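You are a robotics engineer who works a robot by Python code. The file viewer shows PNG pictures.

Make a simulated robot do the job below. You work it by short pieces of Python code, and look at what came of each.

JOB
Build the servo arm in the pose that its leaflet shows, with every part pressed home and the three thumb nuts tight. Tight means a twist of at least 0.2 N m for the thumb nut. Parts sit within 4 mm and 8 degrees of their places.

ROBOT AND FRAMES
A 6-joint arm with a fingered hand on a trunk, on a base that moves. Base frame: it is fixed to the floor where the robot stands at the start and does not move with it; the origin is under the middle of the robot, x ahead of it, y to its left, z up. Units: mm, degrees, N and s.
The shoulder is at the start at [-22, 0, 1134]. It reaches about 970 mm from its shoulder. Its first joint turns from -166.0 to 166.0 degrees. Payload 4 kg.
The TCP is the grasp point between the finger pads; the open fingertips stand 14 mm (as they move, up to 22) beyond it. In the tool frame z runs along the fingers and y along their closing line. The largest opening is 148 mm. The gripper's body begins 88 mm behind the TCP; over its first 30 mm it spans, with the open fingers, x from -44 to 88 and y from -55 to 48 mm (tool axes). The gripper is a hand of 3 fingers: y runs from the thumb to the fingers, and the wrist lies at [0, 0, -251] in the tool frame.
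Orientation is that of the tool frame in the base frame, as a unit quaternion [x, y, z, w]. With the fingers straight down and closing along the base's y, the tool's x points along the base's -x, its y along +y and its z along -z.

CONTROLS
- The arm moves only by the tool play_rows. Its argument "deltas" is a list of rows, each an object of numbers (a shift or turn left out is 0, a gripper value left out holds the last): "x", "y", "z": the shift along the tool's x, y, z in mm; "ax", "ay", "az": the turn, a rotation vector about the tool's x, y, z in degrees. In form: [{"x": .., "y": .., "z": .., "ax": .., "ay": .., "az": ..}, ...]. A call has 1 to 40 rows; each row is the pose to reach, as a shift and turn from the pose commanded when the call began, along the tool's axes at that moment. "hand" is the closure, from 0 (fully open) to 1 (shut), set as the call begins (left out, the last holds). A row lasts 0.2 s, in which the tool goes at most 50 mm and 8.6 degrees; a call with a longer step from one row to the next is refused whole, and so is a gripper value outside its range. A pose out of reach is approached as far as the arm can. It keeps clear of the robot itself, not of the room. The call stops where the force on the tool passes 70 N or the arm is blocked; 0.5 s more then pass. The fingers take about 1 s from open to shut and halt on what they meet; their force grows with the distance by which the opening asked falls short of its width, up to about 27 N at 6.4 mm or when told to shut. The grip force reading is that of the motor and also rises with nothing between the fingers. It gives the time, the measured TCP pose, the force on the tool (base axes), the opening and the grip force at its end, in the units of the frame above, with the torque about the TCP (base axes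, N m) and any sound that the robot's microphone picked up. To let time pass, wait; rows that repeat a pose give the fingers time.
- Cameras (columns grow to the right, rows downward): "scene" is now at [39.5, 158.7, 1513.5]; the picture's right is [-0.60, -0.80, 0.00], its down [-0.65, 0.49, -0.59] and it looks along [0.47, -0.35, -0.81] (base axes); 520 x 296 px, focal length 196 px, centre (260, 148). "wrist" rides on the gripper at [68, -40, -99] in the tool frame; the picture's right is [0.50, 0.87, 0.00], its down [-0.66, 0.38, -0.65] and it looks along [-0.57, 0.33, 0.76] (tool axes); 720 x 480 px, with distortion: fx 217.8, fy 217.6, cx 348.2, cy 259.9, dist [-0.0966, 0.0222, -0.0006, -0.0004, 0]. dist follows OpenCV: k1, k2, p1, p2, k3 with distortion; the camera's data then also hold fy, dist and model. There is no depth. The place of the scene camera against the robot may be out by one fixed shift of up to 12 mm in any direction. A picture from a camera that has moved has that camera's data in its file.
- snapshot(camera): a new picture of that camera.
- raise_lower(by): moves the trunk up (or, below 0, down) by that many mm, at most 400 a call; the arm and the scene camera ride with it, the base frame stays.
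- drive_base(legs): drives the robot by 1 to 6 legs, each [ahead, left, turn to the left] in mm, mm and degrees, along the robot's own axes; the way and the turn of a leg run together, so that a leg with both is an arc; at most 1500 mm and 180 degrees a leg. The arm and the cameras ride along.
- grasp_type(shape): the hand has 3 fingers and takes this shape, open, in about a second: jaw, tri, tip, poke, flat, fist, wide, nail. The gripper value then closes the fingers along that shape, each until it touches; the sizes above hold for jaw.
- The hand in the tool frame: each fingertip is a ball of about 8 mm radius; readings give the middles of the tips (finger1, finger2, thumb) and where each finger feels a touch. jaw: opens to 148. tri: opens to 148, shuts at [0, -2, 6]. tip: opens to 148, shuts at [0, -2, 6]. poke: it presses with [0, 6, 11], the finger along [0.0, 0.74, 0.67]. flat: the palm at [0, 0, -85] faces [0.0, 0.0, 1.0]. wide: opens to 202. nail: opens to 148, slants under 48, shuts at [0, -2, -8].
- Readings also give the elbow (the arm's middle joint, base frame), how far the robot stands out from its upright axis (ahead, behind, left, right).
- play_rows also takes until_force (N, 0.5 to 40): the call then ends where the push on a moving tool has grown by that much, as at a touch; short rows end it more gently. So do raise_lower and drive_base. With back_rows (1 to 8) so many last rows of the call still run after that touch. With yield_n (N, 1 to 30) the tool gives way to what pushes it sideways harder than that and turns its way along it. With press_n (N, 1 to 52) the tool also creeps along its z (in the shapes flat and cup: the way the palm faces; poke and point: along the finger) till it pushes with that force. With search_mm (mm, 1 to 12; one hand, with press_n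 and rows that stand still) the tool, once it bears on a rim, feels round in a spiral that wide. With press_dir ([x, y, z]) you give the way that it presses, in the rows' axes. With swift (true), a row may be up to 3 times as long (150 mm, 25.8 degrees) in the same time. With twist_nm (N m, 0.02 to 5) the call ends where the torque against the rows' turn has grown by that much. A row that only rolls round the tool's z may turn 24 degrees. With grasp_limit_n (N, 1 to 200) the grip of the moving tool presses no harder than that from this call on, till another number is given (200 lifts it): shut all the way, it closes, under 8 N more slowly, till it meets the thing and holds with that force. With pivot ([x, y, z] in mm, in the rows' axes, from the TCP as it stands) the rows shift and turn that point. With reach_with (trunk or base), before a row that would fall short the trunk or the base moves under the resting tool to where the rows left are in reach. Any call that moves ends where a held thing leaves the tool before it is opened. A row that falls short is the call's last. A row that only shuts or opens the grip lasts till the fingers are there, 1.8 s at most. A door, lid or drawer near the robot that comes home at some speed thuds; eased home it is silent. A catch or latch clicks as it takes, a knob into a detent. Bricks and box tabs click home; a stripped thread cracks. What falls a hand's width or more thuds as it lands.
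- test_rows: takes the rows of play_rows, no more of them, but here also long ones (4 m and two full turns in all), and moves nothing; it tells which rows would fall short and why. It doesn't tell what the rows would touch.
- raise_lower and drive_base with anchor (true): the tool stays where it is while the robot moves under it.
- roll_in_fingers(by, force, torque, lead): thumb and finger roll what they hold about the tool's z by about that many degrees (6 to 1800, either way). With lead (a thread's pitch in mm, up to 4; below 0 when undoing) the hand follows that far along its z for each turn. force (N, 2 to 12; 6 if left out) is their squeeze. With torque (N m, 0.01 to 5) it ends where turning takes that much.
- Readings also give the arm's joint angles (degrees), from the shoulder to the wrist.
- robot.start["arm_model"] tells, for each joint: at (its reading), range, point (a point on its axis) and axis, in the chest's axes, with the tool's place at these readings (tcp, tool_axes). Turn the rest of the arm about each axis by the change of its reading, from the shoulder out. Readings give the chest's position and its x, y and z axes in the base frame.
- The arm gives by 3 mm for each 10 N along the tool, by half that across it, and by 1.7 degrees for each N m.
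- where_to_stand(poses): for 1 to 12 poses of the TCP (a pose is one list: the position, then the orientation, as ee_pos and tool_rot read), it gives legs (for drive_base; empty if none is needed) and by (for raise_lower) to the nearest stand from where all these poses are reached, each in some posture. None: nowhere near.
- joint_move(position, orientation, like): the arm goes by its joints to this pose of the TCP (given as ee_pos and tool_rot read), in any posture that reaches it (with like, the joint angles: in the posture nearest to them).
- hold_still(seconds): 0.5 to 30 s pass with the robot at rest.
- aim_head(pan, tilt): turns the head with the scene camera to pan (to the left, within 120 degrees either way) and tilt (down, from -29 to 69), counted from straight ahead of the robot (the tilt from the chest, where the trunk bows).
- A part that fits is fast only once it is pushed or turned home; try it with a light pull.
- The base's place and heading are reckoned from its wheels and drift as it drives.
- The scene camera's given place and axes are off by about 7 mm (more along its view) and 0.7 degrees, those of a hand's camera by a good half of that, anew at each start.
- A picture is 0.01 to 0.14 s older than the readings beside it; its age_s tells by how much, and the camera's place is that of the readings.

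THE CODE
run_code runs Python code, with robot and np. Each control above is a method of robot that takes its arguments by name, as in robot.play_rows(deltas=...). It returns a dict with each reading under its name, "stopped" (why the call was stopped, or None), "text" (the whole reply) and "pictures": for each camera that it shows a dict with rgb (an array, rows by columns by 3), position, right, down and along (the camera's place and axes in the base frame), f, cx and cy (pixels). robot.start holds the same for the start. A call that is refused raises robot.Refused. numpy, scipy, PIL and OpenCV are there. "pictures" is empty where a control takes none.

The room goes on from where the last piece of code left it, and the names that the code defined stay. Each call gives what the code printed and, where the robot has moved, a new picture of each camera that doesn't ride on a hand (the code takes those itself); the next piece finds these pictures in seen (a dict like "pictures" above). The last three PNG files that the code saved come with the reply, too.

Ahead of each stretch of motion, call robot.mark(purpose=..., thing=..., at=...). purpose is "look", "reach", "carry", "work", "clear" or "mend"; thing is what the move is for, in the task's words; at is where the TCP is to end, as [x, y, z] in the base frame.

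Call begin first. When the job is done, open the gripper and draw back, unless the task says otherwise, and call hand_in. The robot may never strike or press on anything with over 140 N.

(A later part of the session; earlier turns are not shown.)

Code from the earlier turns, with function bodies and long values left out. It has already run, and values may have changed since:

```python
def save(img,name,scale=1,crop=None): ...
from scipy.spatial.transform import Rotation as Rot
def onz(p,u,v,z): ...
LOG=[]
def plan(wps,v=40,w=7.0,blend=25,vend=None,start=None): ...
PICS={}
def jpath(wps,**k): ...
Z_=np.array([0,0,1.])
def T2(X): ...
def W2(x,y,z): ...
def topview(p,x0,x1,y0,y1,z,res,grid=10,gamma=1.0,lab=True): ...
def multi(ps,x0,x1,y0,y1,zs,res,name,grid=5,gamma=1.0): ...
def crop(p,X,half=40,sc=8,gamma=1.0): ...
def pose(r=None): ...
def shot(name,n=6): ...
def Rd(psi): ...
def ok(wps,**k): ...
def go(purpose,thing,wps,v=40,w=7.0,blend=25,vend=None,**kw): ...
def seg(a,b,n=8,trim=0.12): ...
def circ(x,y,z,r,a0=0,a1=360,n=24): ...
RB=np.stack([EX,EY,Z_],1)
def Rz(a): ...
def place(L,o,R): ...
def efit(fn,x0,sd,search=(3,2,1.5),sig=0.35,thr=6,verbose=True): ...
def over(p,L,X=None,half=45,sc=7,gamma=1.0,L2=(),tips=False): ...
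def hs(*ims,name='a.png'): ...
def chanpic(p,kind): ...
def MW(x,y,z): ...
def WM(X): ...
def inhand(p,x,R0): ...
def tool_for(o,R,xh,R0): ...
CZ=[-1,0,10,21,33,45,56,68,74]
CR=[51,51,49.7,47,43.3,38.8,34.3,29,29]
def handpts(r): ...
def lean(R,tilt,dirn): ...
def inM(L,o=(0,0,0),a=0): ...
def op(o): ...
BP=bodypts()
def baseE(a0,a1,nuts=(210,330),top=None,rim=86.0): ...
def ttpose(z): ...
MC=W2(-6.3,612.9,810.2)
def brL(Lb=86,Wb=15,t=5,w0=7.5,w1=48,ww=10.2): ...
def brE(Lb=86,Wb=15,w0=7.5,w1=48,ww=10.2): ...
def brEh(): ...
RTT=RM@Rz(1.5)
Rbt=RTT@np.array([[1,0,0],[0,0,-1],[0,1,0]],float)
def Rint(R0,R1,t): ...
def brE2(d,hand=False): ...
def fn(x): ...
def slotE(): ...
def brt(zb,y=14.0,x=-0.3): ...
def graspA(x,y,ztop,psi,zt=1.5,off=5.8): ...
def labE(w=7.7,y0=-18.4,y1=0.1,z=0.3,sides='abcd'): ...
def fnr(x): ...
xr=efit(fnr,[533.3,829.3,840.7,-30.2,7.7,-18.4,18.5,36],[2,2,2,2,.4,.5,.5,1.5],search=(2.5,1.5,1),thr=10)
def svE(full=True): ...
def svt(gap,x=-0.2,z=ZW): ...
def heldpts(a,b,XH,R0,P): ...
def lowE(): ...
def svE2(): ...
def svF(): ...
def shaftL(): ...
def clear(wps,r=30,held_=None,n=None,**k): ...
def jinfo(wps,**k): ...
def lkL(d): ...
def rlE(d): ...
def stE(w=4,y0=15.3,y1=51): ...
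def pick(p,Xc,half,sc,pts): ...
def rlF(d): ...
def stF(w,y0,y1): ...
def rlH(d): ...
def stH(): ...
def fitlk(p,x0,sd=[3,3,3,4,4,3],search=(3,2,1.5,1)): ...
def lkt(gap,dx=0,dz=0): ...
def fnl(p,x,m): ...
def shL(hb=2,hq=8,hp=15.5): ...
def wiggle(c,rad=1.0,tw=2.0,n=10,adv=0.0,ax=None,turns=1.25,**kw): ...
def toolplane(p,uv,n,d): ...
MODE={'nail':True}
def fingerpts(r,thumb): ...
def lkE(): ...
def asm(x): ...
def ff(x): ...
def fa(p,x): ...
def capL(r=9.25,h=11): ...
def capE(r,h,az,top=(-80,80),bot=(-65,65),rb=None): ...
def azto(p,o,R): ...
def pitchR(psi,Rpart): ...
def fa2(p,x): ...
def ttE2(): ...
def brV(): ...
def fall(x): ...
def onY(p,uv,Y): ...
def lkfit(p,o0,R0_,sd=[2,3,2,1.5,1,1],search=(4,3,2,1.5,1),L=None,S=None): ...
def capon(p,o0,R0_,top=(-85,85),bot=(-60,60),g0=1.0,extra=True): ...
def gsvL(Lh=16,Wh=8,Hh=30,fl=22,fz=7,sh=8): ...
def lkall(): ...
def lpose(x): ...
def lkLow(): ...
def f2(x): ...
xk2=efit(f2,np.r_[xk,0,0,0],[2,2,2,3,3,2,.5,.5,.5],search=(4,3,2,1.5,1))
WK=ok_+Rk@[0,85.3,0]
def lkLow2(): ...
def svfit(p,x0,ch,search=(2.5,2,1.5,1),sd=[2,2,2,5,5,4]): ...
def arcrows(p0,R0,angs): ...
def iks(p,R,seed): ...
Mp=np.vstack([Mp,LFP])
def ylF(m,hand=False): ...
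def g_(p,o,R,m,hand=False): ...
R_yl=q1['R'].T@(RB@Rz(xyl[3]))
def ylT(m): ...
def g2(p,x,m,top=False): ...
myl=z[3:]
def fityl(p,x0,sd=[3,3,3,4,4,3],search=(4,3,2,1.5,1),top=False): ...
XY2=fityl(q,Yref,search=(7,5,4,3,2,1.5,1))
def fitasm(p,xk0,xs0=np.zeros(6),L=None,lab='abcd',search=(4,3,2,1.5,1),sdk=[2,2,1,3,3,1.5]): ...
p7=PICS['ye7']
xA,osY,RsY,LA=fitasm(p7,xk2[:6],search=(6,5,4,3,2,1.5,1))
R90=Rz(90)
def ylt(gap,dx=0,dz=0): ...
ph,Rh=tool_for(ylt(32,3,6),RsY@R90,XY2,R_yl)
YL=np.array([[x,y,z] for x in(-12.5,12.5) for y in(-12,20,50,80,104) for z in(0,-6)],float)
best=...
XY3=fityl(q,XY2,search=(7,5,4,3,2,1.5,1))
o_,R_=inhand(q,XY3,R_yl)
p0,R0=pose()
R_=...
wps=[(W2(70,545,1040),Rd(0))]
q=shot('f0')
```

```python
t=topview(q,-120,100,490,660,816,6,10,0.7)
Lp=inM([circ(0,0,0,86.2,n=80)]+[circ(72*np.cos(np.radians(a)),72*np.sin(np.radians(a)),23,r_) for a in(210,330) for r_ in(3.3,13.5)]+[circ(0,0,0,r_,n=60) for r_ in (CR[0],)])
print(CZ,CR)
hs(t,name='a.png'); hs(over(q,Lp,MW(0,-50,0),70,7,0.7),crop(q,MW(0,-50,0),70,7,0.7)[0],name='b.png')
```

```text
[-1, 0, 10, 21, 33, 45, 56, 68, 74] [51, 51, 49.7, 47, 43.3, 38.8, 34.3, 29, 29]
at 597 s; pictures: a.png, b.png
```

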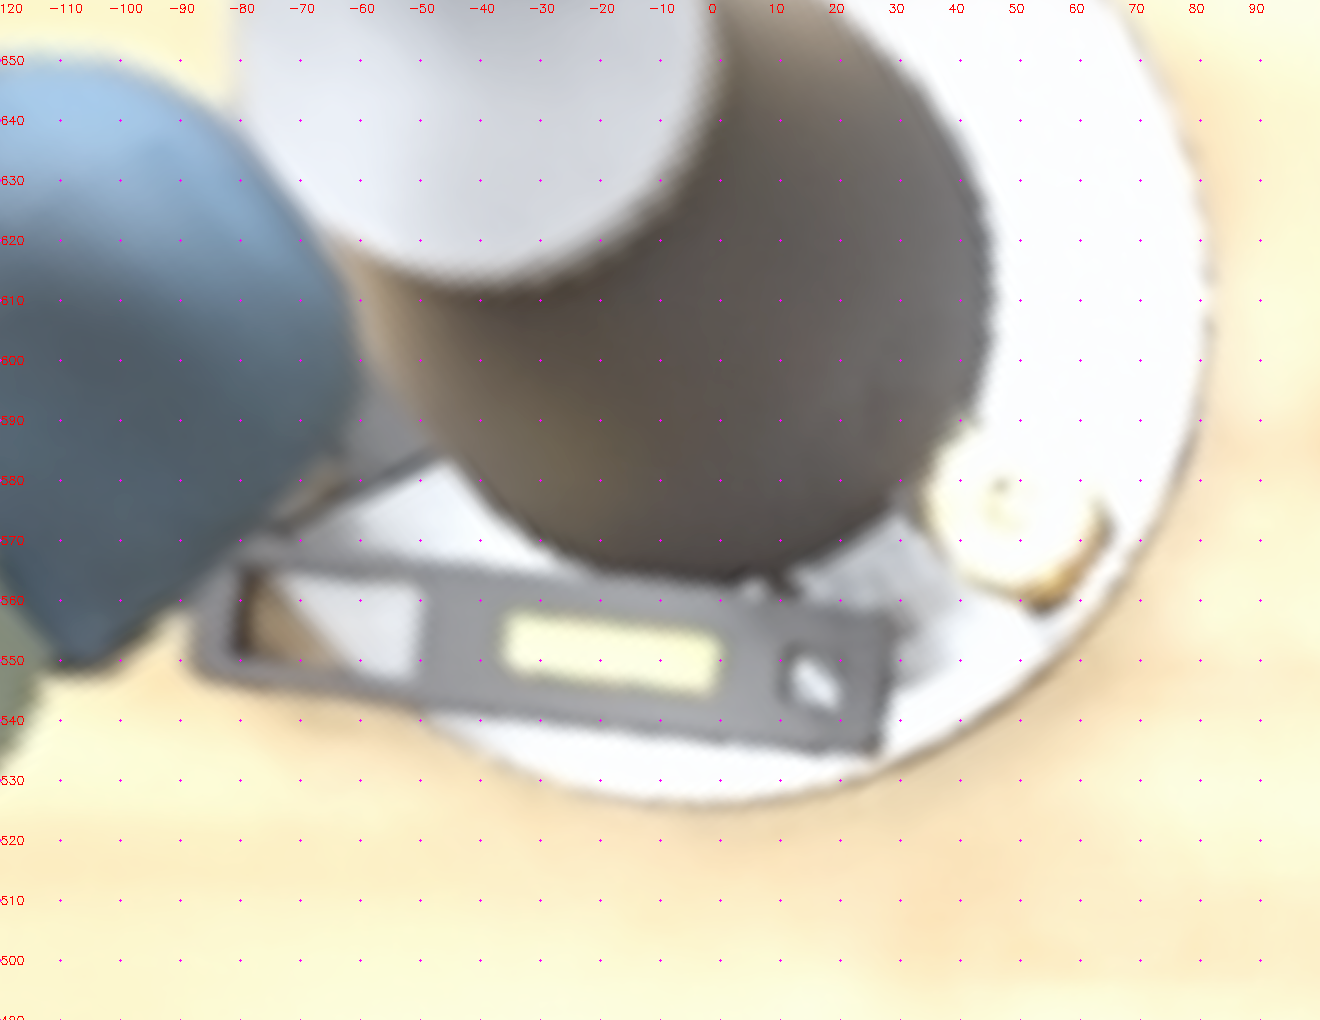

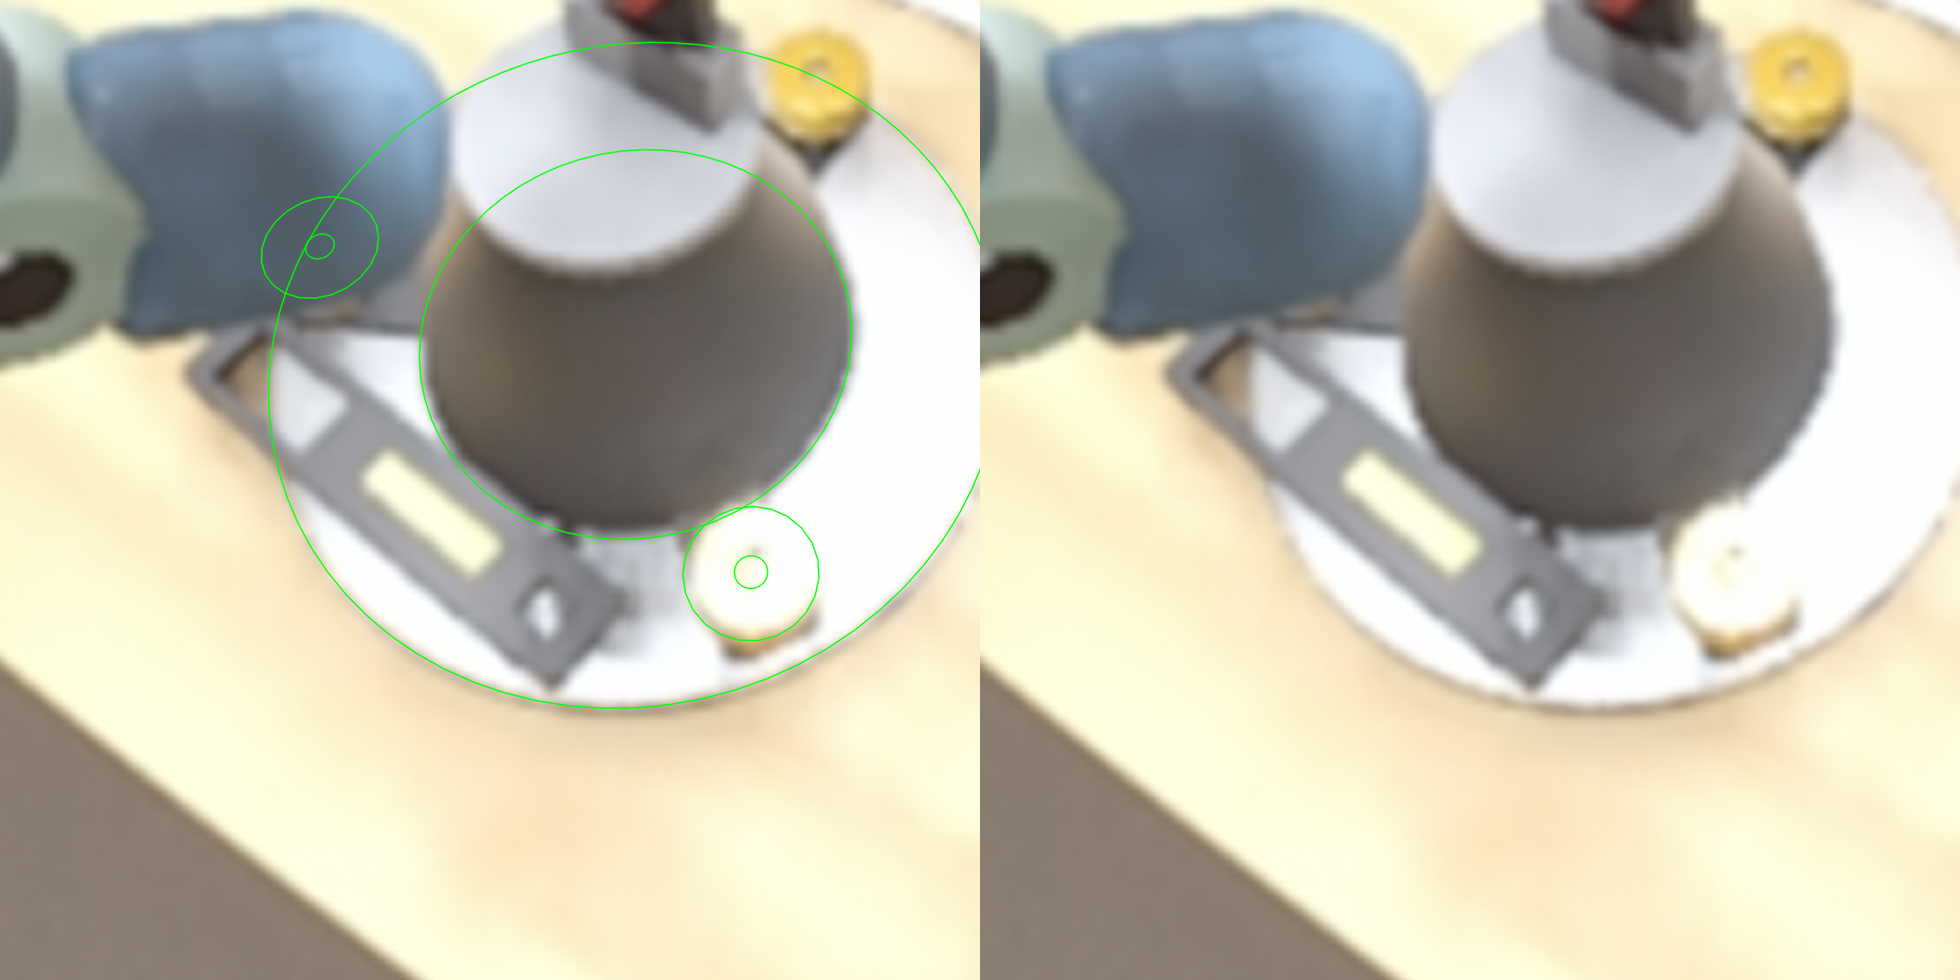

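```python
print(BP[:,2].min(),BP[:,2].max(),[ (z,np.hypot(*BP[np.abs(BP[:,2]-z)<15][:,:2].T).max().round()) for z in(-100,-130,-160,-190,-220,-250) if (np.abs(BP[:,2]-z)<15).any()])
ims=[]
for k in('yl2','yl1','rc0'):
    p=PICS[k]; a=np.degrees(np.arctan2(*WM(p['position'])[1::-1])); X=MW(86*np.cos(np.radians(a)),86*np.sin(np.radians(a)),-4)
    ims.append(over(p,inM([circ(0,0,0,86.2,a-20,a-8),circ(0,0,-6,86.2,a-20,a-8),circ(0,0,-10,86.2,a-20,a-8),circ(0,0,0,86.2,a+8,a+20),circ(0,0,-8,86.2,a+8,a+20)]),X,40,8,0.8))
hs(*ims)
for u in[(420,545),(600,700),(900,925)]: print([T2(onz(q,719.5-u[0]/2,479.5-u[1]/2,z)).round() for z in(800,804)])
xf=efit(lambda x:g_(q,W2(*x[:3]),RB@Rz(x[3]),myl),[15.5,547.3,816,84],[2,2,.3,2],search=(2,1.5,1))
```

```text
-253.0 11.5 [(-100, np.float64(104.0)), (-130, np.float64(104.0)), (-160, np.float64(58.0)), (-190, np.float64(58.0)), (-220, np.float64(58.0)), (-250, np.float64(58.0))]
[array([-219.,  485.,  800.]), array([-215.,  485.,  804.])]
[array([ -1., 478., 800.]), array([  1., 478., 804.])]
[array([215., 473., 800.]), array([214., 473., 804.])]
fit [ 15.46 547.67 816.07  83.74] +- [0.18 0.16 0.29 0.14] n 100 / 126 rms px 0.28
at 597 s; pictures: a.png
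```

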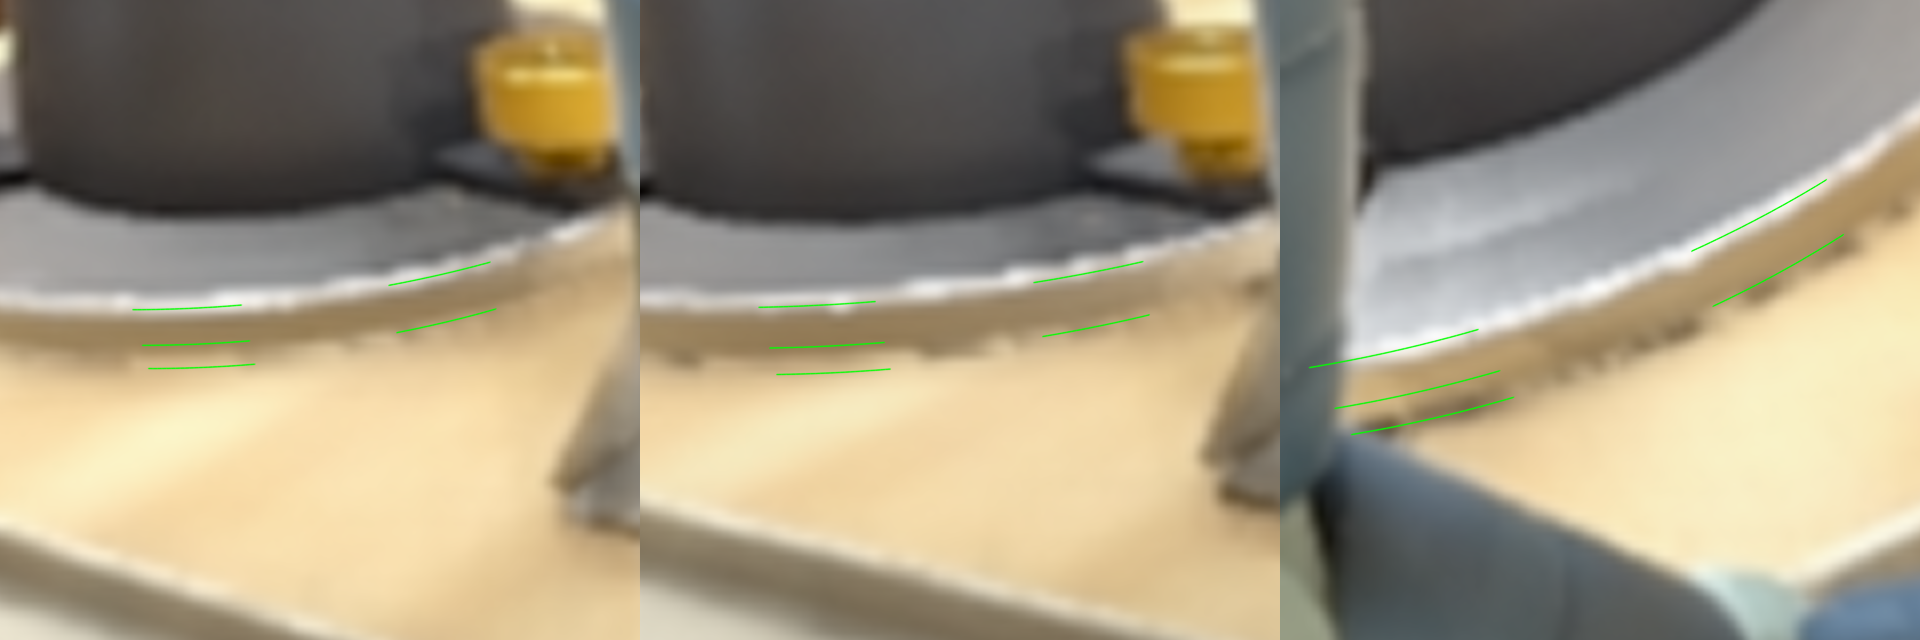

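```python
import inspect
p=PICS['f0']
save(p['rgb'],'a.png',2)
multi([p],-260,120,460,700,[816],4,'b.png',grid=10)
```

```text
at 597 s; pictures: a.png, b.png
```

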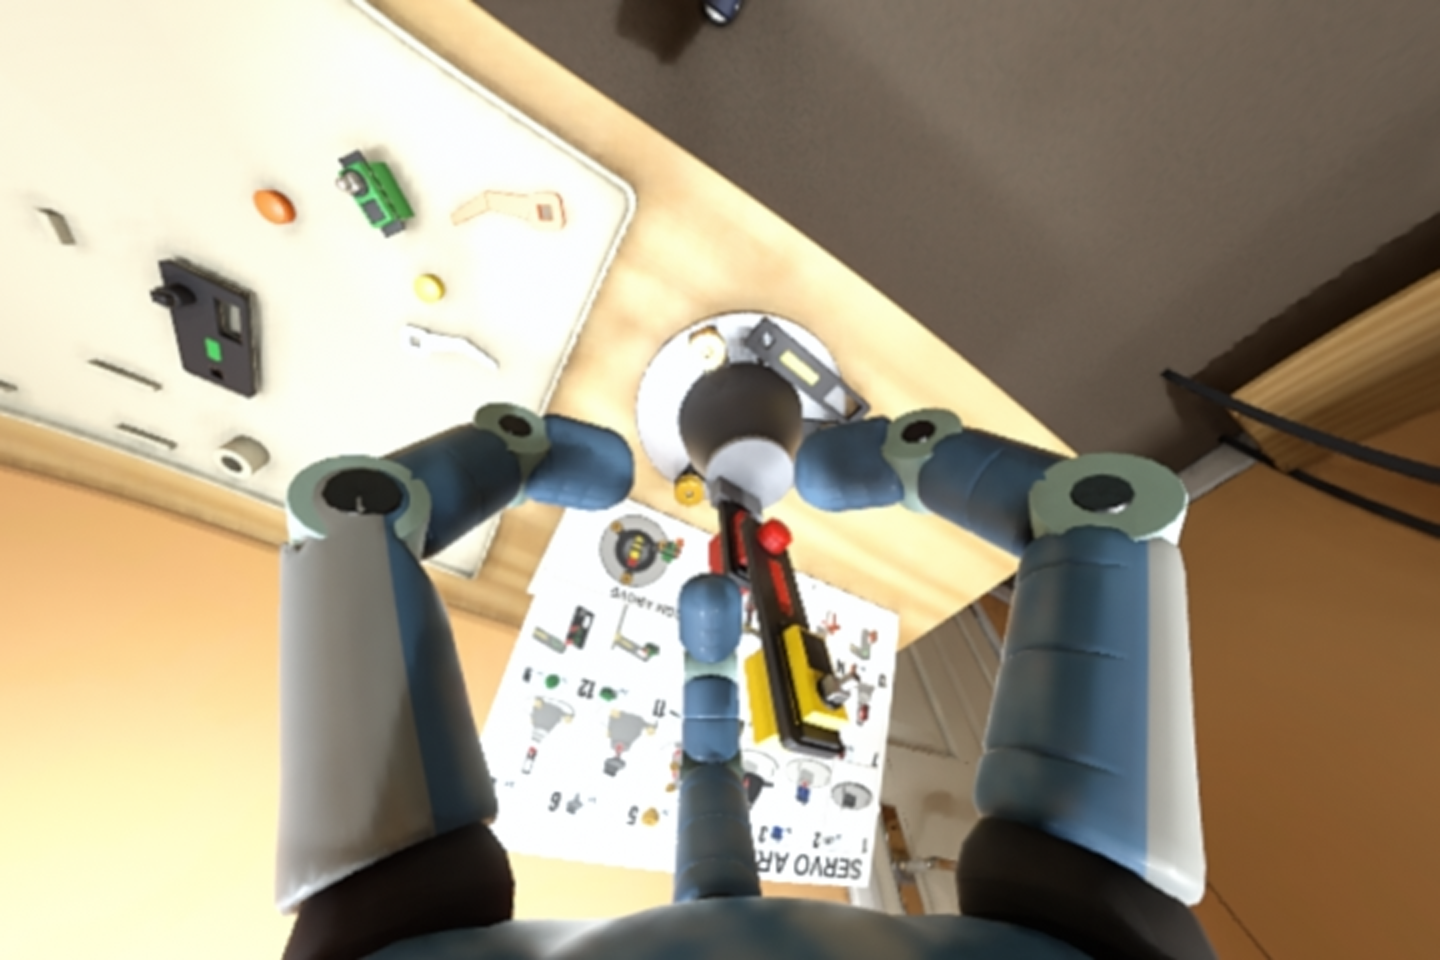

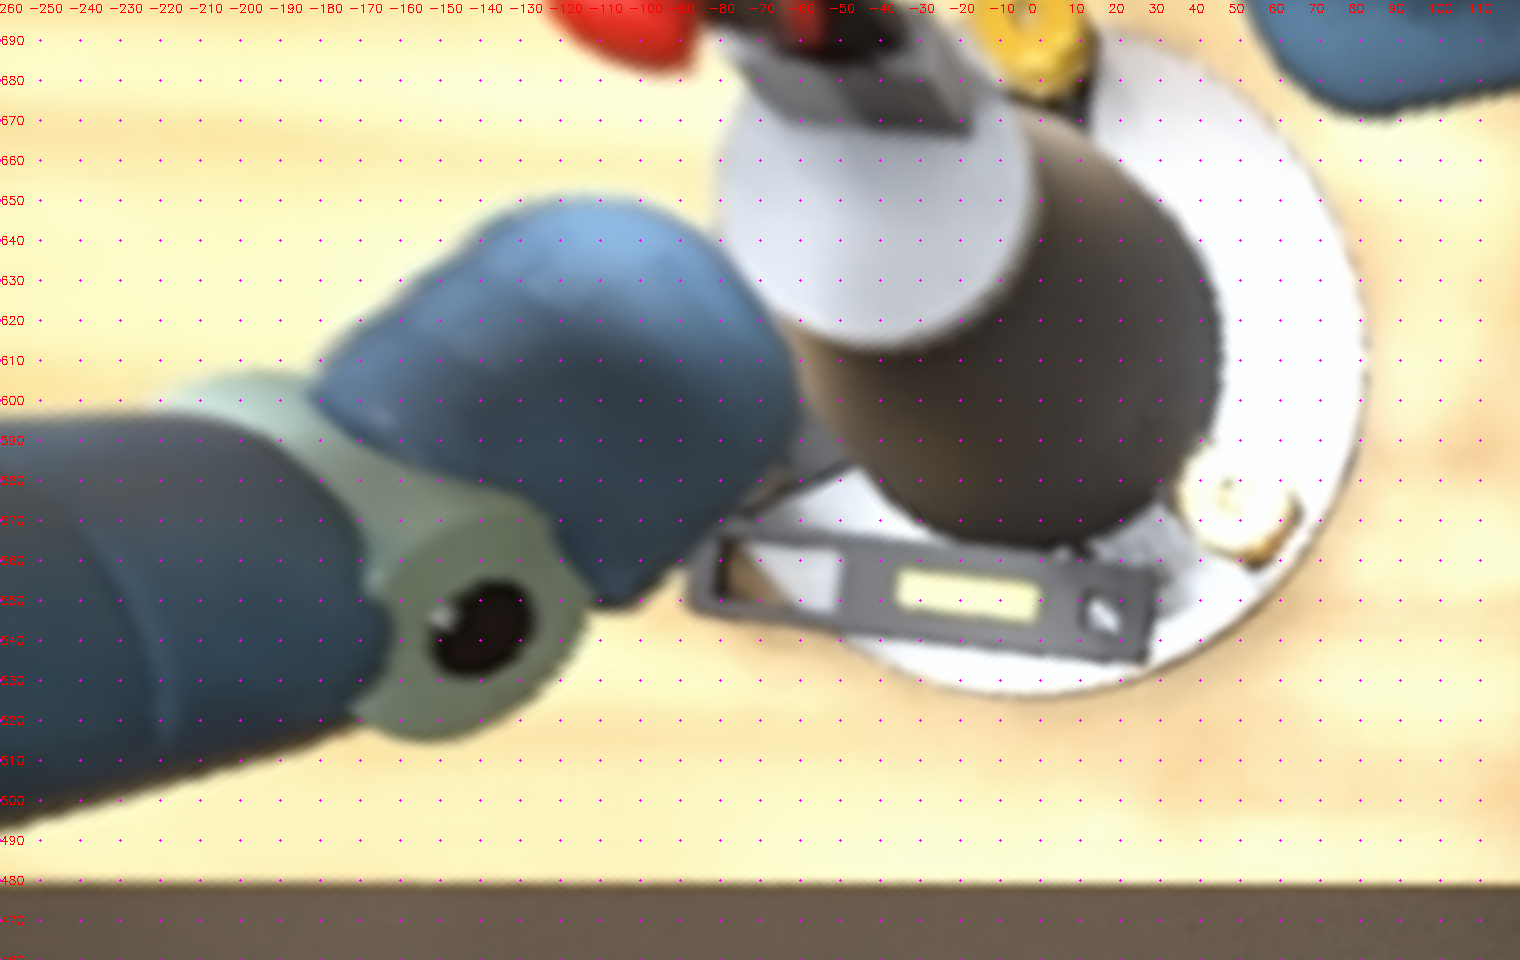

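```python
print(len(LOG), LOG[-1].keys())
def lg(i):
    r=LOG[i]
    if 'fingertips' not in r: return
    ft=np.array(r['fingertips']); rr=np.hypot(ft[:,0],ft[:,1])
    R=Rot.from_quat(r['tool_rot']).as_matrix()
    print(i,r['time_s'],T2(r['ee_pos']).round(),'tz',T2(R[:,2]).round(2),'op',r['opening'],'gf',r['grip_force'],'r',rr.round(1),'z',ft[:,2].round(1),r.get('touch'),r['stopped'])
for i in range(len(LOG)-14,len(LOG)): lg(i)
print(LOG[-3]['text'])
print(LOG[-6]['text'])
```

```text
287 dict_keys(['stopped', 'text', 'time_s', 'ee_pos', 'tool_rot', 'wrist_force', 'torque', 'opening', 'grip_force', 'shape', 'fingertips', 'joint angles', 'elbow', "joints allow a turn about the tool's z of", 'trunk travel left (down, up)', 'robot x, y, heading', 'stands out', 'chest position', 'chest axes', 'head pan, tilt'])
273 559.8 [308. 560. 843.] tz [ 0.01  0.01 -1.  ] op 25.4 gf 18.4 r [18.8 18.9 19.9] z [4.7 4.4 6.3] [[15.3, 5.1, 5.5], [-14.0, 5.4, 4.4], [0.1, -15.2, 6.3]] None
274 564.0 [ -20.  548. 1051.] tz [0.08 1.   0.05] op 23.5 gf 12.4 r [12.3 12.7 20.4] z [2.5 2.9 6.2] [[9.0, 3.0, 7.0], [-9.0, 3.5, 6.6], [0.5, -17.0, 6.3]] None
275 565.2 [ -21.  567. 1043.] tz [0.17 0.98 0.09] op 23.5 gf 12.4 r [12.3 12.7 20.4] z [2.5 2.9 6.2] [[9.1, 2.3, 7.0], [-8.5, 2.7, 5.5], [-0.1, -17.0, 6.3]] None
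276 570.7 [ -19.  609. 1046.] tz [0.16 0.99 0.01] op 24.1 gf 18.3 r [13.3 12.7 20.4] z [2.4 2.7 6.2] [[9.0, 3.7, 9.1], [-9.2, 3.1, 7.6], [-0.3, -16.6, 6.1]] stopped in row 24: the force on the tool changed by as much as was asked; the commanded pose now lies on the row's line, as far along as the tool got
277 571.6 [ -19.  600. 1044.] tz [0.16 0.98 0.08] op 23.6 gf 12.4 r [13.1 12.8 20.4] z [3.9 3.2 6.2] [[9.1, 3.3, 6.7], [-9.6, 3.4, 5.7], [-0.6, -17.0, 6.1]] None
278 573.6 [ -12.  559. 1048.] tz [0.09 1.   0.  ] op 47.2 gf 0.0 r [31.2 29.1 31.8] z [5.6 5.9 6.9] None None
279 578.7 [209. 835. 851.] tz [-0. -0. -1.] op 79.5 gf 0.0 r [48.2 47.1 48.9] z [6.1 6.3 6. ] None None
280 579.6 [209. 836. 852.] tz [-0. -0. -1.] op 142.5 gf 0.1 r [81.7 81.  80.9] z [5.8 5.3 6.5] None None
281 581.7 [209. 837. 838.] tz [ 0.  0. -1.] op 45.0 gf 0.0 r [24.6 25.7 30.7] z [-10.6 -10.3  -2.6] None None
282 585.0 [212. 837. 805.] tz [ 0.  0. -1.] op 40.6 gf 0.0 r [28.5 29.6 28.8] z [-7.9 -7.9 -8.4] [[19.4, 15.2, 0.2], None, None] stopped in row 13: the force on the tool changed by as much as was asked; the commanded pose now lies on the row's line, as far along as the tool got
283 586.3 [211. 837. 804.] tz [ 0.  0. -1.] op 29.2 gf 4.9 r [21.3 22.5 21.7] z [ -8.5  -9.  -10.4] [[12.7, 11.5, -1.8], [-13.7, 11.8, -2.4], [0.9, -16.3, -7.2]] None
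284 588.2 [211. 837. 834.] tz [ 0.  0. -1.] op 26.9 gf 9.6 r [18.7 21.9 19.8] z [-9.1 -6.9 -8.2] [[11.9, 8.6, -3.2], [-13.7, 12.1, -1.9], [1.3, -13.5, -6.2]] None
285 593.2 [  15.  547. 1059.] tz [ 0.03  0.98 -0.18] op 7.0 gf 0.1 r [11.2 11.5 12.8] z [-7.2 -7.5 -8.1] None stopped in row 23: the held thing left the tool; the commanded pose is now the measured one
286 596.6 [  70.  546. 1042.] tz [-0. -0. -1.] op 47.6 gf 0.1 r [31.4 31.8 30.5] z [-7.1 -8.5 -8.8] None None
time_s: 588.2
ee_pos: [802.1, -318.7, 834.4]
tool_rot: [-0.639, 0.769, -0.002, 0.001]
wrist_force: [0.7, 0.7, -1.3]
torque: [0.03, -0.02, 0.0]
opening: 26.9
grip_force: 9.6
shape: nail
fingertips: [[17.4, 6.9, -9.1], [-19.4, 10.1, -6.9], [0.4, -19.8, -8.2]]
touch: [[11.9, 8.6, -3.2], [-13.7, 12.1, -1.9], [1.3, -13.5, -6.2]]
joint angles: [-7.3, 59.1, 0.0, 58.4, -1.4, 55.1, -169.1]
elbow: [499.1, -317.4, 1249.6]
joints allow a turn about the tool's z of: [340.0, 0.0]
trunk travel left (down, up): [-282.0, 35.0]
robot x, y, heading: [159.7, -317.7, -7.6]
stands out: [710.0, 272.0, 354.0, 260.0]
chest position: [107.5, -309.8, 1137.1]
chest axes: [[0.9834, -0.1323, -0.1243], [0.1334, 0.9911, 0.0], [0.1232, -0.0166, 0.9922]]
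head pan, tilt: [-37.1, 54.0]
time_s: 581.7
ee_pos: [802.9, -316.4, 838.2]
tool_rot: [-0.639, 0.769, -0.002, 0.001]
wrist_force: [-0.3, 0.1, 1.3]
torque: [-0.01, -0.01, 0.01]
opening: 45.0
grip_force: 0.0
shape: nail
fingertips: [[21.5, 12.0, -10.6], [-22.0, 13.2, -10.3], [-0.3, -30.7, -2.6]]
joint angles: [-7.4, 58.6, 0.0, 58.7, -1.4, 55.4, -169.0]
elbow: [495.4, -318.7, 1255.2]
joints allow a turn about the tool's z of: [340.0, 0.0]
trunk travel left (down, up): [-282.0, 35.0]
robot x, y, heading: [159.7, -317.7, -7.6]
stands out: [714.0, 272.0, 354.0, 260.0]
chest position: [107.5, -309.8, 1137.2]
chest axes: [[0.9834, -0.1323, -0.1243], [0.1334, 0.9911, 0.0], [0.1232, -0.0166, 0.9922]]
head pan, tilt: [-37.1, 54.0]
at 597 s; pictures: none, as the robot has not moved
```

```python
def lg(i):
    r=LOG[i]
    if 'fingertips' not in r: return
    ft=np.array(r['fingertips'])
    R=Rot.from_quat(r['tool_rot']).as_matrix()
    print(i,r['time_s'],r['shape'],T2(r['ee_pos']).round(),'tz',T2(R[:,2]).round(1),'op',r['opening'],'gf',r['grip_force'],ft.tolist(),r.get('touch'),(r['stopped'] or '')[:20])
for i in range(len(LOG)-62,len(LOG)-14): lg(i)
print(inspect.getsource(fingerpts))
```

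```text
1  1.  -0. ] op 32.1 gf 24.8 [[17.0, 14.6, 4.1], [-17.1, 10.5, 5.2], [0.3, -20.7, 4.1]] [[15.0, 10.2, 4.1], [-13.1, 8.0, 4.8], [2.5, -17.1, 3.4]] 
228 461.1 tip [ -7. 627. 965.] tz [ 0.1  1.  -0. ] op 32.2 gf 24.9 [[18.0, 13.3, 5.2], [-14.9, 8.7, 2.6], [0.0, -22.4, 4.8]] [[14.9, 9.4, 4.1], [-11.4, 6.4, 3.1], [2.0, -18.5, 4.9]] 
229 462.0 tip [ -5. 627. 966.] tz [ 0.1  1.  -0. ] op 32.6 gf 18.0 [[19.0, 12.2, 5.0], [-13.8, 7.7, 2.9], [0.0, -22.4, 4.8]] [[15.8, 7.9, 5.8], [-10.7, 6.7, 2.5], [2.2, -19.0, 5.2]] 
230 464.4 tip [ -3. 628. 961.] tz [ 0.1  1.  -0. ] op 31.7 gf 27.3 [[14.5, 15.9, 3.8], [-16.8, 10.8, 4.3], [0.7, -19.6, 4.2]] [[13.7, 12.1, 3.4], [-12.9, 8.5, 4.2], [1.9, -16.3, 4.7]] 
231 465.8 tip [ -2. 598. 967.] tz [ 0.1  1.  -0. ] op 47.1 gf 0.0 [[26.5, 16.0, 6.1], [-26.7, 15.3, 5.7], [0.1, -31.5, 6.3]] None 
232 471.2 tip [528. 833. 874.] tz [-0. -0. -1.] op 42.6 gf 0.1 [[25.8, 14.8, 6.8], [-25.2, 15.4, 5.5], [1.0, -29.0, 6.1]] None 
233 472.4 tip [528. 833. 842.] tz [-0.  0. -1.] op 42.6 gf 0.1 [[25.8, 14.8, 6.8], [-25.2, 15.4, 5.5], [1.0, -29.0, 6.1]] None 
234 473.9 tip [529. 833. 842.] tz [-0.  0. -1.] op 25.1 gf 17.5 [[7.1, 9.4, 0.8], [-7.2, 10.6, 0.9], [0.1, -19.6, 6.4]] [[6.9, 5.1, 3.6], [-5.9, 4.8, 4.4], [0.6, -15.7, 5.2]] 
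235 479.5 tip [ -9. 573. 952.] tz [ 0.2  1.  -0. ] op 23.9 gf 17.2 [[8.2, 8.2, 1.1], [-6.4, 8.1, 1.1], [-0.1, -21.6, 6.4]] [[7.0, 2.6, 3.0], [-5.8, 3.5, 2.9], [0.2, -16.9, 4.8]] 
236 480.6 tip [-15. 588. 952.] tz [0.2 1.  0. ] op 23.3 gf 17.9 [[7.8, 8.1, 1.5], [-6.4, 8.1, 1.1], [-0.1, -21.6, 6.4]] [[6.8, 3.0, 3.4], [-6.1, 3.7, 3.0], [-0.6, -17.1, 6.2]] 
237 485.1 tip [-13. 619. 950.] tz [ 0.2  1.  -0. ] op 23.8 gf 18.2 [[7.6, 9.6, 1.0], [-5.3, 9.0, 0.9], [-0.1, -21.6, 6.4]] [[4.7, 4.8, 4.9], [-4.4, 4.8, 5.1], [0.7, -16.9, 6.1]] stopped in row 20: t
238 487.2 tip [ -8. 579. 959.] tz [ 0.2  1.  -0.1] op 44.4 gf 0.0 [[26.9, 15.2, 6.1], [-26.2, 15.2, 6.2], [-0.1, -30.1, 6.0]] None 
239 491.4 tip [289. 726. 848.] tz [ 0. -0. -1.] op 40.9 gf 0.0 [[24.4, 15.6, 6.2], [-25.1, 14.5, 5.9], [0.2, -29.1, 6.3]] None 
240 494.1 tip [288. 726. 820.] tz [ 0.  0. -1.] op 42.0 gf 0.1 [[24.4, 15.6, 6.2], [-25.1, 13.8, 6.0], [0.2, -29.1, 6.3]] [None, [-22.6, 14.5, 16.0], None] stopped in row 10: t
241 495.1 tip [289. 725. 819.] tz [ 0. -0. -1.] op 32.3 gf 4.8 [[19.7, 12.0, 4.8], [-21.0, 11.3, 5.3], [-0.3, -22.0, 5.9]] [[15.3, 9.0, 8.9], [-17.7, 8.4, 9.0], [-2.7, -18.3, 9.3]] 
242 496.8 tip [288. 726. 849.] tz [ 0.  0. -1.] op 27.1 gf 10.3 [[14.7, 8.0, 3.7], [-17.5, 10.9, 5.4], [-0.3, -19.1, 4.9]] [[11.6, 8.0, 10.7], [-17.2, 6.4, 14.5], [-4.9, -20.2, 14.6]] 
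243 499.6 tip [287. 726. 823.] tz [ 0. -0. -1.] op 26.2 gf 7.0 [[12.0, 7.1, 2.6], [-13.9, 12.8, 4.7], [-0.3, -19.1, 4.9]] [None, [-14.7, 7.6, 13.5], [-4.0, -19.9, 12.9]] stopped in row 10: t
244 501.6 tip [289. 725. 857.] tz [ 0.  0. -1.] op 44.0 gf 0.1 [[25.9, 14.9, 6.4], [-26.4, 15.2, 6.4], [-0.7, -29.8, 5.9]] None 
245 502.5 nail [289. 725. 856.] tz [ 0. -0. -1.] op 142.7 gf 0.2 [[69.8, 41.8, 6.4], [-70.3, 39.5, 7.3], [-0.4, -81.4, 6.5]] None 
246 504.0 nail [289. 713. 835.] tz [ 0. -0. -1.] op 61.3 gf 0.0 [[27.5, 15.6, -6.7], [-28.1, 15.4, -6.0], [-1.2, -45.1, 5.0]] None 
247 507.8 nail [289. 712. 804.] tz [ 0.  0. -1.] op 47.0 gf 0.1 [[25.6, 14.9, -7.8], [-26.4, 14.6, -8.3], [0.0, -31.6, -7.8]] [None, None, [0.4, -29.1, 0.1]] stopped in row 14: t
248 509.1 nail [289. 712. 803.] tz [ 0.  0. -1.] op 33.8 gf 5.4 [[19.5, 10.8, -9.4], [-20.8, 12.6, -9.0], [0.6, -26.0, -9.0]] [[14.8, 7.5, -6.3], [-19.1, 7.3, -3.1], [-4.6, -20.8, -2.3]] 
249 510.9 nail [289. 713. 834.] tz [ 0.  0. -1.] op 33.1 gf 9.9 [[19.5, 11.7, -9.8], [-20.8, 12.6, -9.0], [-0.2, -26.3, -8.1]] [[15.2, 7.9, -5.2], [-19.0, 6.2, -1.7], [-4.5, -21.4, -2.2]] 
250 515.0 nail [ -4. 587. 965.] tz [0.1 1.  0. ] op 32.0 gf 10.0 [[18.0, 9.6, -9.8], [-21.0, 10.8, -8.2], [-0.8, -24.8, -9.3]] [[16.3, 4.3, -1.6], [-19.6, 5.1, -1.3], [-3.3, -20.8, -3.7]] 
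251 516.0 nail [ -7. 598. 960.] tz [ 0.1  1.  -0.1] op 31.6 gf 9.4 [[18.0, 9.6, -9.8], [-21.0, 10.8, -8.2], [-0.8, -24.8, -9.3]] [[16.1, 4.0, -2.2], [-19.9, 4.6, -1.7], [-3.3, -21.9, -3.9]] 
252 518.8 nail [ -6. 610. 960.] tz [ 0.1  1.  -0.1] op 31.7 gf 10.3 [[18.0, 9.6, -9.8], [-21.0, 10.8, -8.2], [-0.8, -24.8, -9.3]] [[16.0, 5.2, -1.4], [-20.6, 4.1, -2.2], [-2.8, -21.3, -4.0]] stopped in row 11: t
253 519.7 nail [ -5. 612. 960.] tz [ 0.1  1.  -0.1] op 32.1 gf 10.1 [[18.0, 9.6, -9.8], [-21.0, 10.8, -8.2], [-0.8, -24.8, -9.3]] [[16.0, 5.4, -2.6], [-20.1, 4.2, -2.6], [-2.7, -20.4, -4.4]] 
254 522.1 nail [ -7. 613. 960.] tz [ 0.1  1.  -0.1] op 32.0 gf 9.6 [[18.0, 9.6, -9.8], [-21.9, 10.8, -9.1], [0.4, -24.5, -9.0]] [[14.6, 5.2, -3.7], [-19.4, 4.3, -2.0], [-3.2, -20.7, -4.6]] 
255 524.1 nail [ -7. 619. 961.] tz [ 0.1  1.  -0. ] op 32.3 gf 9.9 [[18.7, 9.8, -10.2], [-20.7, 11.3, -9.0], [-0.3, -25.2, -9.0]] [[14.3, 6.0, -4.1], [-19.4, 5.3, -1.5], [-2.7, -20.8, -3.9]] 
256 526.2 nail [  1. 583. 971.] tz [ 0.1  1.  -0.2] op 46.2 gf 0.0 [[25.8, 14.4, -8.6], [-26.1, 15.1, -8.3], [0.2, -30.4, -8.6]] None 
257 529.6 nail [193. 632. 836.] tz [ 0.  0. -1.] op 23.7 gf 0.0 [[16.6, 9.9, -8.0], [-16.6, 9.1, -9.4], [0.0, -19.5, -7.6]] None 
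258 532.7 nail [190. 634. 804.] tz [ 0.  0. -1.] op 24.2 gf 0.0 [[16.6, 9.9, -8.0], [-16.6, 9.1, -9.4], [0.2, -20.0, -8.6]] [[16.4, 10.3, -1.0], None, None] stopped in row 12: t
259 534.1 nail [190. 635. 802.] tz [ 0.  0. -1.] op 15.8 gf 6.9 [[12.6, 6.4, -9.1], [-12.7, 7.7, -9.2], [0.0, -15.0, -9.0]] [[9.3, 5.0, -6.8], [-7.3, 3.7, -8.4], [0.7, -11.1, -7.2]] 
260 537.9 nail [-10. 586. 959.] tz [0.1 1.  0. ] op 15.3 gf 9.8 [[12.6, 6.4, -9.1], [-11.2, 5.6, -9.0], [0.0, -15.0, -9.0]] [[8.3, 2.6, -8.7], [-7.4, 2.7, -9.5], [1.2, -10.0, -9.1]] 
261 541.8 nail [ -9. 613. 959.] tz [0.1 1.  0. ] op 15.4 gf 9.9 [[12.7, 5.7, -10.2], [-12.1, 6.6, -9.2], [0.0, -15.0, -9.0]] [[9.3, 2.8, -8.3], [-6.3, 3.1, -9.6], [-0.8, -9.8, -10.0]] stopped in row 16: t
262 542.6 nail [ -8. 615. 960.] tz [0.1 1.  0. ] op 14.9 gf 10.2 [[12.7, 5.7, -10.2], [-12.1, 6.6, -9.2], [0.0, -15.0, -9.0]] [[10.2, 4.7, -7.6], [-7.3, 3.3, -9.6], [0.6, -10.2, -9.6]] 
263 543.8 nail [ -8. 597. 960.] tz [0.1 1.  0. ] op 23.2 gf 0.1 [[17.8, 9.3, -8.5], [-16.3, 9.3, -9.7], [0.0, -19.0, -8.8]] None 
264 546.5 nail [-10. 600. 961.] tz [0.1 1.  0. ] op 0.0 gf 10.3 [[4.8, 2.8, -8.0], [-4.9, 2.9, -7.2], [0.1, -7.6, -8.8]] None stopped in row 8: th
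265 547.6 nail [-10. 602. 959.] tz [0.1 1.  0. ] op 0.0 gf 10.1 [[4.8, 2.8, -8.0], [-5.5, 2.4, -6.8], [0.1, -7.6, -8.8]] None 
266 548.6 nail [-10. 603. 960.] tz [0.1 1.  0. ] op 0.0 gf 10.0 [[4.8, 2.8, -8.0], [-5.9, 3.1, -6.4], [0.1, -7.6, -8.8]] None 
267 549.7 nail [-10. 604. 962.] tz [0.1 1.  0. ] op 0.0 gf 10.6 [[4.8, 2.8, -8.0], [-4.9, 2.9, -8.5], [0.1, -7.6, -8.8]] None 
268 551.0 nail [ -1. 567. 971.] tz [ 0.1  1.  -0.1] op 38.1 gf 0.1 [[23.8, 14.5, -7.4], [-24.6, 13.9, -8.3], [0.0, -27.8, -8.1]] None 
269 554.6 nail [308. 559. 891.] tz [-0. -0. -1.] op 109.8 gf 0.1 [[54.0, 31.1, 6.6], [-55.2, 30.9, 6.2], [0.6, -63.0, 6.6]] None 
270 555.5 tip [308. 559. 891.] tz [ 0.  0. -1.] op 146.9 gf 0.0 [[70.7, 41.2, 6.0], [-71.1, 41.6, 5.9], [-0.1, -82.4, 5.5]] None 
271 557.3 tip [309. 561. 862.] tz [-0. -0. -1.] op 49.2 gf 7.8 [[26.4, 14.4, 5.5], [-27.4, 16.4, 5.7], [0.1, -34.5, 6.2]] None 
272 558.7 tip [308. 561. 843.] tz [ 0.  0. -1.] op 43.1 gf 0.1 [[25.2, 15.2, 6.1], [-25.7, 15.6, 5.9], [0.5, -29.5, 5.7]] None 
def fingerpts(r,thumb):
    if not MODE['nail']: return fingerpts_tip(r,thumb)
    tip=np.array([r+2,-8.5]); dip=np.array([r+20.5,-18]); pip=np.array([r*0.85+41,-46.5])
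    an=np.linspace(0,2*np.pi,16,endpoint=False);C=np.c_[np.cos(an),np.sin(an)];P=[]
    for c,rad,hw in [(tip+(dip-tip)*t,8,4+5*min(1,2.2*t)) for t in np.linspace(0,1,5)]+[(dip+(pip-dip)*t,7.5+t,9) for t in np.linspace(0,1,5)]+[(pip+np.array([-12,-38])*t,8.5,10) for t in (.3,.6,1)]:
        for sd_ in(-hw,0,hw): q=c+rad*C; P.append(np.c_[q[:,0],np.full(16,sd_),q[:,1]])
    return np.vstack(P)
at 597 s; pictures: none, as the robot has not moved
```

```python
print(Mp.shape, T2(Mp).min(0), T2(Mp).max(0)); print(BP.shape, BP.min(0), BP.max(0))
Tm=T2(Mp)
for z in range(810,1080,15):
    s=Tm[(np.abs(Tm[:,2]-z)<7.5)&(Tm[:,1]<700)]
    if len(s): print(z, s[:,:2].min(0).round(), s[:,:2].max(0).round())
# finer body model: barrel r58 and the camera as a ball
an=np.linspace(0,2*np.pi,24,endpoint=False)
barrel=np.vstack([np.c_[58*np.cos(an),58*np.sin(an),np.full(24,z)] for z in (-88,-105,-130,-160,-200,-250)])
u=np.random.RandomState(0).randn(120,3);u/=np.linalg.norm(u,axis=1)[:,None]
camb=np.vstack([np.array([68,-40,-105])+27*u,np.array([60,-35,-135])+27*u])
def clr2(pt,R,r,nail=False):
    m=MODE['nail'];MODE['nail']=nail
    out={k:np.linalg.norm((pt+P@R.T)[:,None]-Mp,axis=2).min().round() for k,P in (('fing',handpts(r)[::2]),('barrel',barrel),('cam',camb))}
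    MODE['nail']=m; return out
oL,RL=W2(*xf[:3]),RB@Rz(xf[3])
hook=oL+RL@[0,86,0]; print('hook',T2(hook))
for psi,fd,k in((120,0,0),(130,10,0),(-120,0,1),(0,0,2)):
  for ln in (0,4,8):
    R=lean(Rd(psi),ln,fd); a=np.radians((30,150,270)[k]); tipT=np.array([42*np.cos(a),42*np.sin(a),16])
    pt=hook.copy();pt[2]=811.5; pt=pt-R@tipT
    print(psi,ln,T2(pt).round(),clr2(pt,R,42))
```

```text
(615, 3) [-92.28 526.91 805.  ] [  95.    885.   1072.94]
(2172, 3) [ -58.93  -62.84 -253.  ] [88.  58.  11.5]
810 [-92. 527.] [ 80. 699.]
840 [-87. 555.] [ 66. 699.]
855 [-48. 571.] [ 36. 655.]
870 [-41. 578.] [ 29. 648.]
885 [-36. 583.] [ 24. 643.]
915 [-20. 628.] [ 10. 631.]
930 [-20. 616.] [ 10. 655.]
945 [-23. 610.] [ 10. 655.]
960 [-24. 601.] [ 10. 631.]
975 [-25. 609.] [ 10. 655.]
990 [-25. 608.] [  6. 617.]
1005 [-26. 608.] [  5. 617.]
1020 [-27. 598.] [  4. 636.]
1035 [-27. 606.] [  4. 615.]
1050 [-28. 583.] [  3. 635.]
1065 [-28. 596.] [  2. 635.]
hook [-70.03 557.05 816.07]
120 0 [-112.  557.  828.] {'fing': np.float64(5.0), 'barrel': np.float64(40.0), 'cam': np.float64(26.0)}
120 4 [-111.  557.  830.] {'fing': np.float64(5.0), 'barrel': np.float64(27.0), 'cam': np.float64(17.0)}
120 8 [-109.  557.  833.] {'fing': np.float64(5.0), 'barrel': np.float64(12.0), 'cam': np.float64(6.0)}
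130 0 [-111.  550.  828.] {'fing': np.float64(4.0), 'barrel': np.float64(43.0), 'cam': np.float64(37.0)}
130 4 [-110.  550.  830.] {'fing': np.float64(4.0), 'barrel': np.float64(27.0), 'cam': np.float64(27.0)}
130 8 [-109.  550.  833.] {'fing': np.float64(4.0), 'barrel': np.float64(14.0), 'cam': np.float64(17.0)}
-120 0 [-112.  557.  828.] {'fing': np.float64(5.0), 'barrel': np.float64(40.0), 'cam': np.float64(119.0)}
-120 4 [-111.  557.  830.] {'fing': np.float64(5.0), 'barrel': np.float64(27.0), 'cam': np.float64(119.0)}
-120 8 [-109.  557.  833.] {'fing': np.float64(5.0), 'barrel': np.float64(12.0), 'cam': np.float64(118.0)}
0 0 [-112.  557.  828.] {'fing': np.float64(3.0), 'barrel': np.float64(40.0), 'cam': np.float64(92.0)}
0 4 [-111.  557.  830.] {'fing': np.float64(4.0), 'barrel': np.float64(27.0), 'cam': np.float64(89.0)}
0 8 [-109.  557.  833.] {'fing': np.float64(4.0), 'barrel': np.float64(12.0), 'cam': np.float64(86.0)}
at 597 s; pictures: none, as the robot has not moved
```

```python
Rh_=lean(Rd(125),3,5); tip1=np.array([42*np.cos(np.radians(30)),42*np.sin(np.radians(30)),16])
hk=oL+RL@[-1,86,0]; hk[2]=811.5; pH=hk-Rh_@tip1; print(T2(pH))
wps=[(W2(0,480,1030),Rd(-80)),(W2(-120,480,970),Rd(-165)),(W2(-135,530,900),Rd(-228)),(pH+[0,0,32],Rh_)]
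jinfo(wps,blend=40)
pl=plan(wps,blend=40)
print([min(clr2(a,b,42).values()) for a,b in pl])
```

```text
[-111.08  552.47  829.68]
rows 36 minJ5 36.0 steps [2. 1. 1. 1. 3. 8.] J6 -51.0 195.0 end [-46.  42.  95.  -5.  36. 195.   0.]
[np.float64(24.0), np.float64(25.0), np.float64(28.0), np.float64(30.0), np.float64(34.0), np.float64(38.0), np.float64(44.0), np.float64(50.0), np.float64(56.0), np.float64(63.0), np.float64(71.0), np.float64(76.0), np.float64(77.0), np.float64(73.0), np.float64(69.0), np.float64(67.0), np.float64(66.0), np.float64(66.0), np.float64(66.0), np.float64(68.0), np.float64(71.0), np.float64(76.0), np.float64(81.0), np.float64(83.0), np.float64(81.0), np.float64(77.0), np.float64(74.0), np.float64(73.0), np.float64(71.0), np.float64(68.0), np.float64(67.0), np.float64(67.0), np.float64(62.0), np.float64(46.0), np.float64(28.0), np.float64(17.0)]
at 597 s; pictures: none, as the robot has not moved
```

```python
wps=[(W2(0,490,1035),Rd(40)),(W2(-120,490,980),Rd(90)),(W2(-140,535,905),Rd(120)),(pH+[0,0,32],Rh_)]
jinfo(wps,blend=40)
pl=plan(wps,blend=40)
print([int(min(clr2(a,b,42).values())) for a,b in pl])
print(ok(wps,blend=40))
jinfo(wps+[(pH,Rh_),(pH+W2(-140,-10,-8),Rh_)],blend=40)
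```

```text
rows 21 minJ5 36.0 steps [2. 3. 2. 1. 3. 8.] J6 -165.0 -56.0 end [ -46.   42.   95.   -5.   36. -165.    0.]
[17, 14, 14, 20, 41, 62, 64, 45, 26, 26, 35, 54, 48, 41, 35, 34, 38, 42, 36, 29, 17]
True
rows 25 minJ5 35.0 steps [3. 4. 8. 1. 5. 8.] J6 -164.0 -56.0 end [ -55.   60.   65.   -5.   49. -157.    0.]
at 597 s; pictures: scene
```

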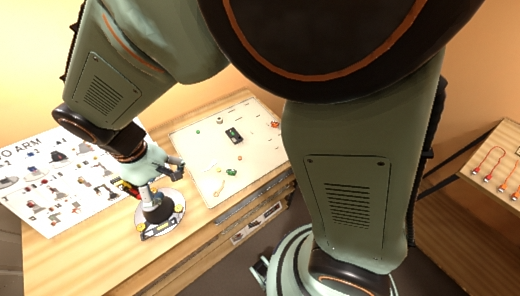

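```python
wps=[(W2(50,490,1040),Rd(18)),(W2(-40,470,1025),Rd(55)),(W2(-135,485,975),Rd(95)),(W2(-142,535,905),Rd(120)),(pH+[0,0,32],Rh_)]
pl=plan(wps,blend=40)
print([int(min(clr2(a,b,42).values())) for a,b in pl])
r=go('mend','yellow-stripe link',wps,blend=40,hand=op(68))
print(r['fingertips'])
q=shot('f1'); save(q['rgb'],'a.png',2)
multi([q],-160,60,500,620,[816],6,'b.png',grid=10)
```

```text
[20, 28, 37, 45, 59, 77, 72, 56, 44, 42, 48, 63, 57, 53, 49, 44, 44, 44, 37, 28, 17]
t 601.3 bench [-109.93  551.84  862.49] off [ 1.15 -0.64  0.81] [-0.04 -0.04  0.15] F [0.34 0.45 0.1 ] T [-0.02  0.02  0.  ] open 68.0 gf 0.0
    fingertips: [[36.1, 21.0, 4.5], [-35.9, 21.1, 3.6], [-0.2, -42.1, 3.1]]
    joint angles: [-46.2, 42.0, 0.0, 94.9, -4.9, 36.4, -165.5]
[[36.1, 21.0, 4.5], [-35.9, 21.1, 3.6], [-0.2, -42.1, 3.1]]
at 601 s; pictures: scene, a.png, b.png
```

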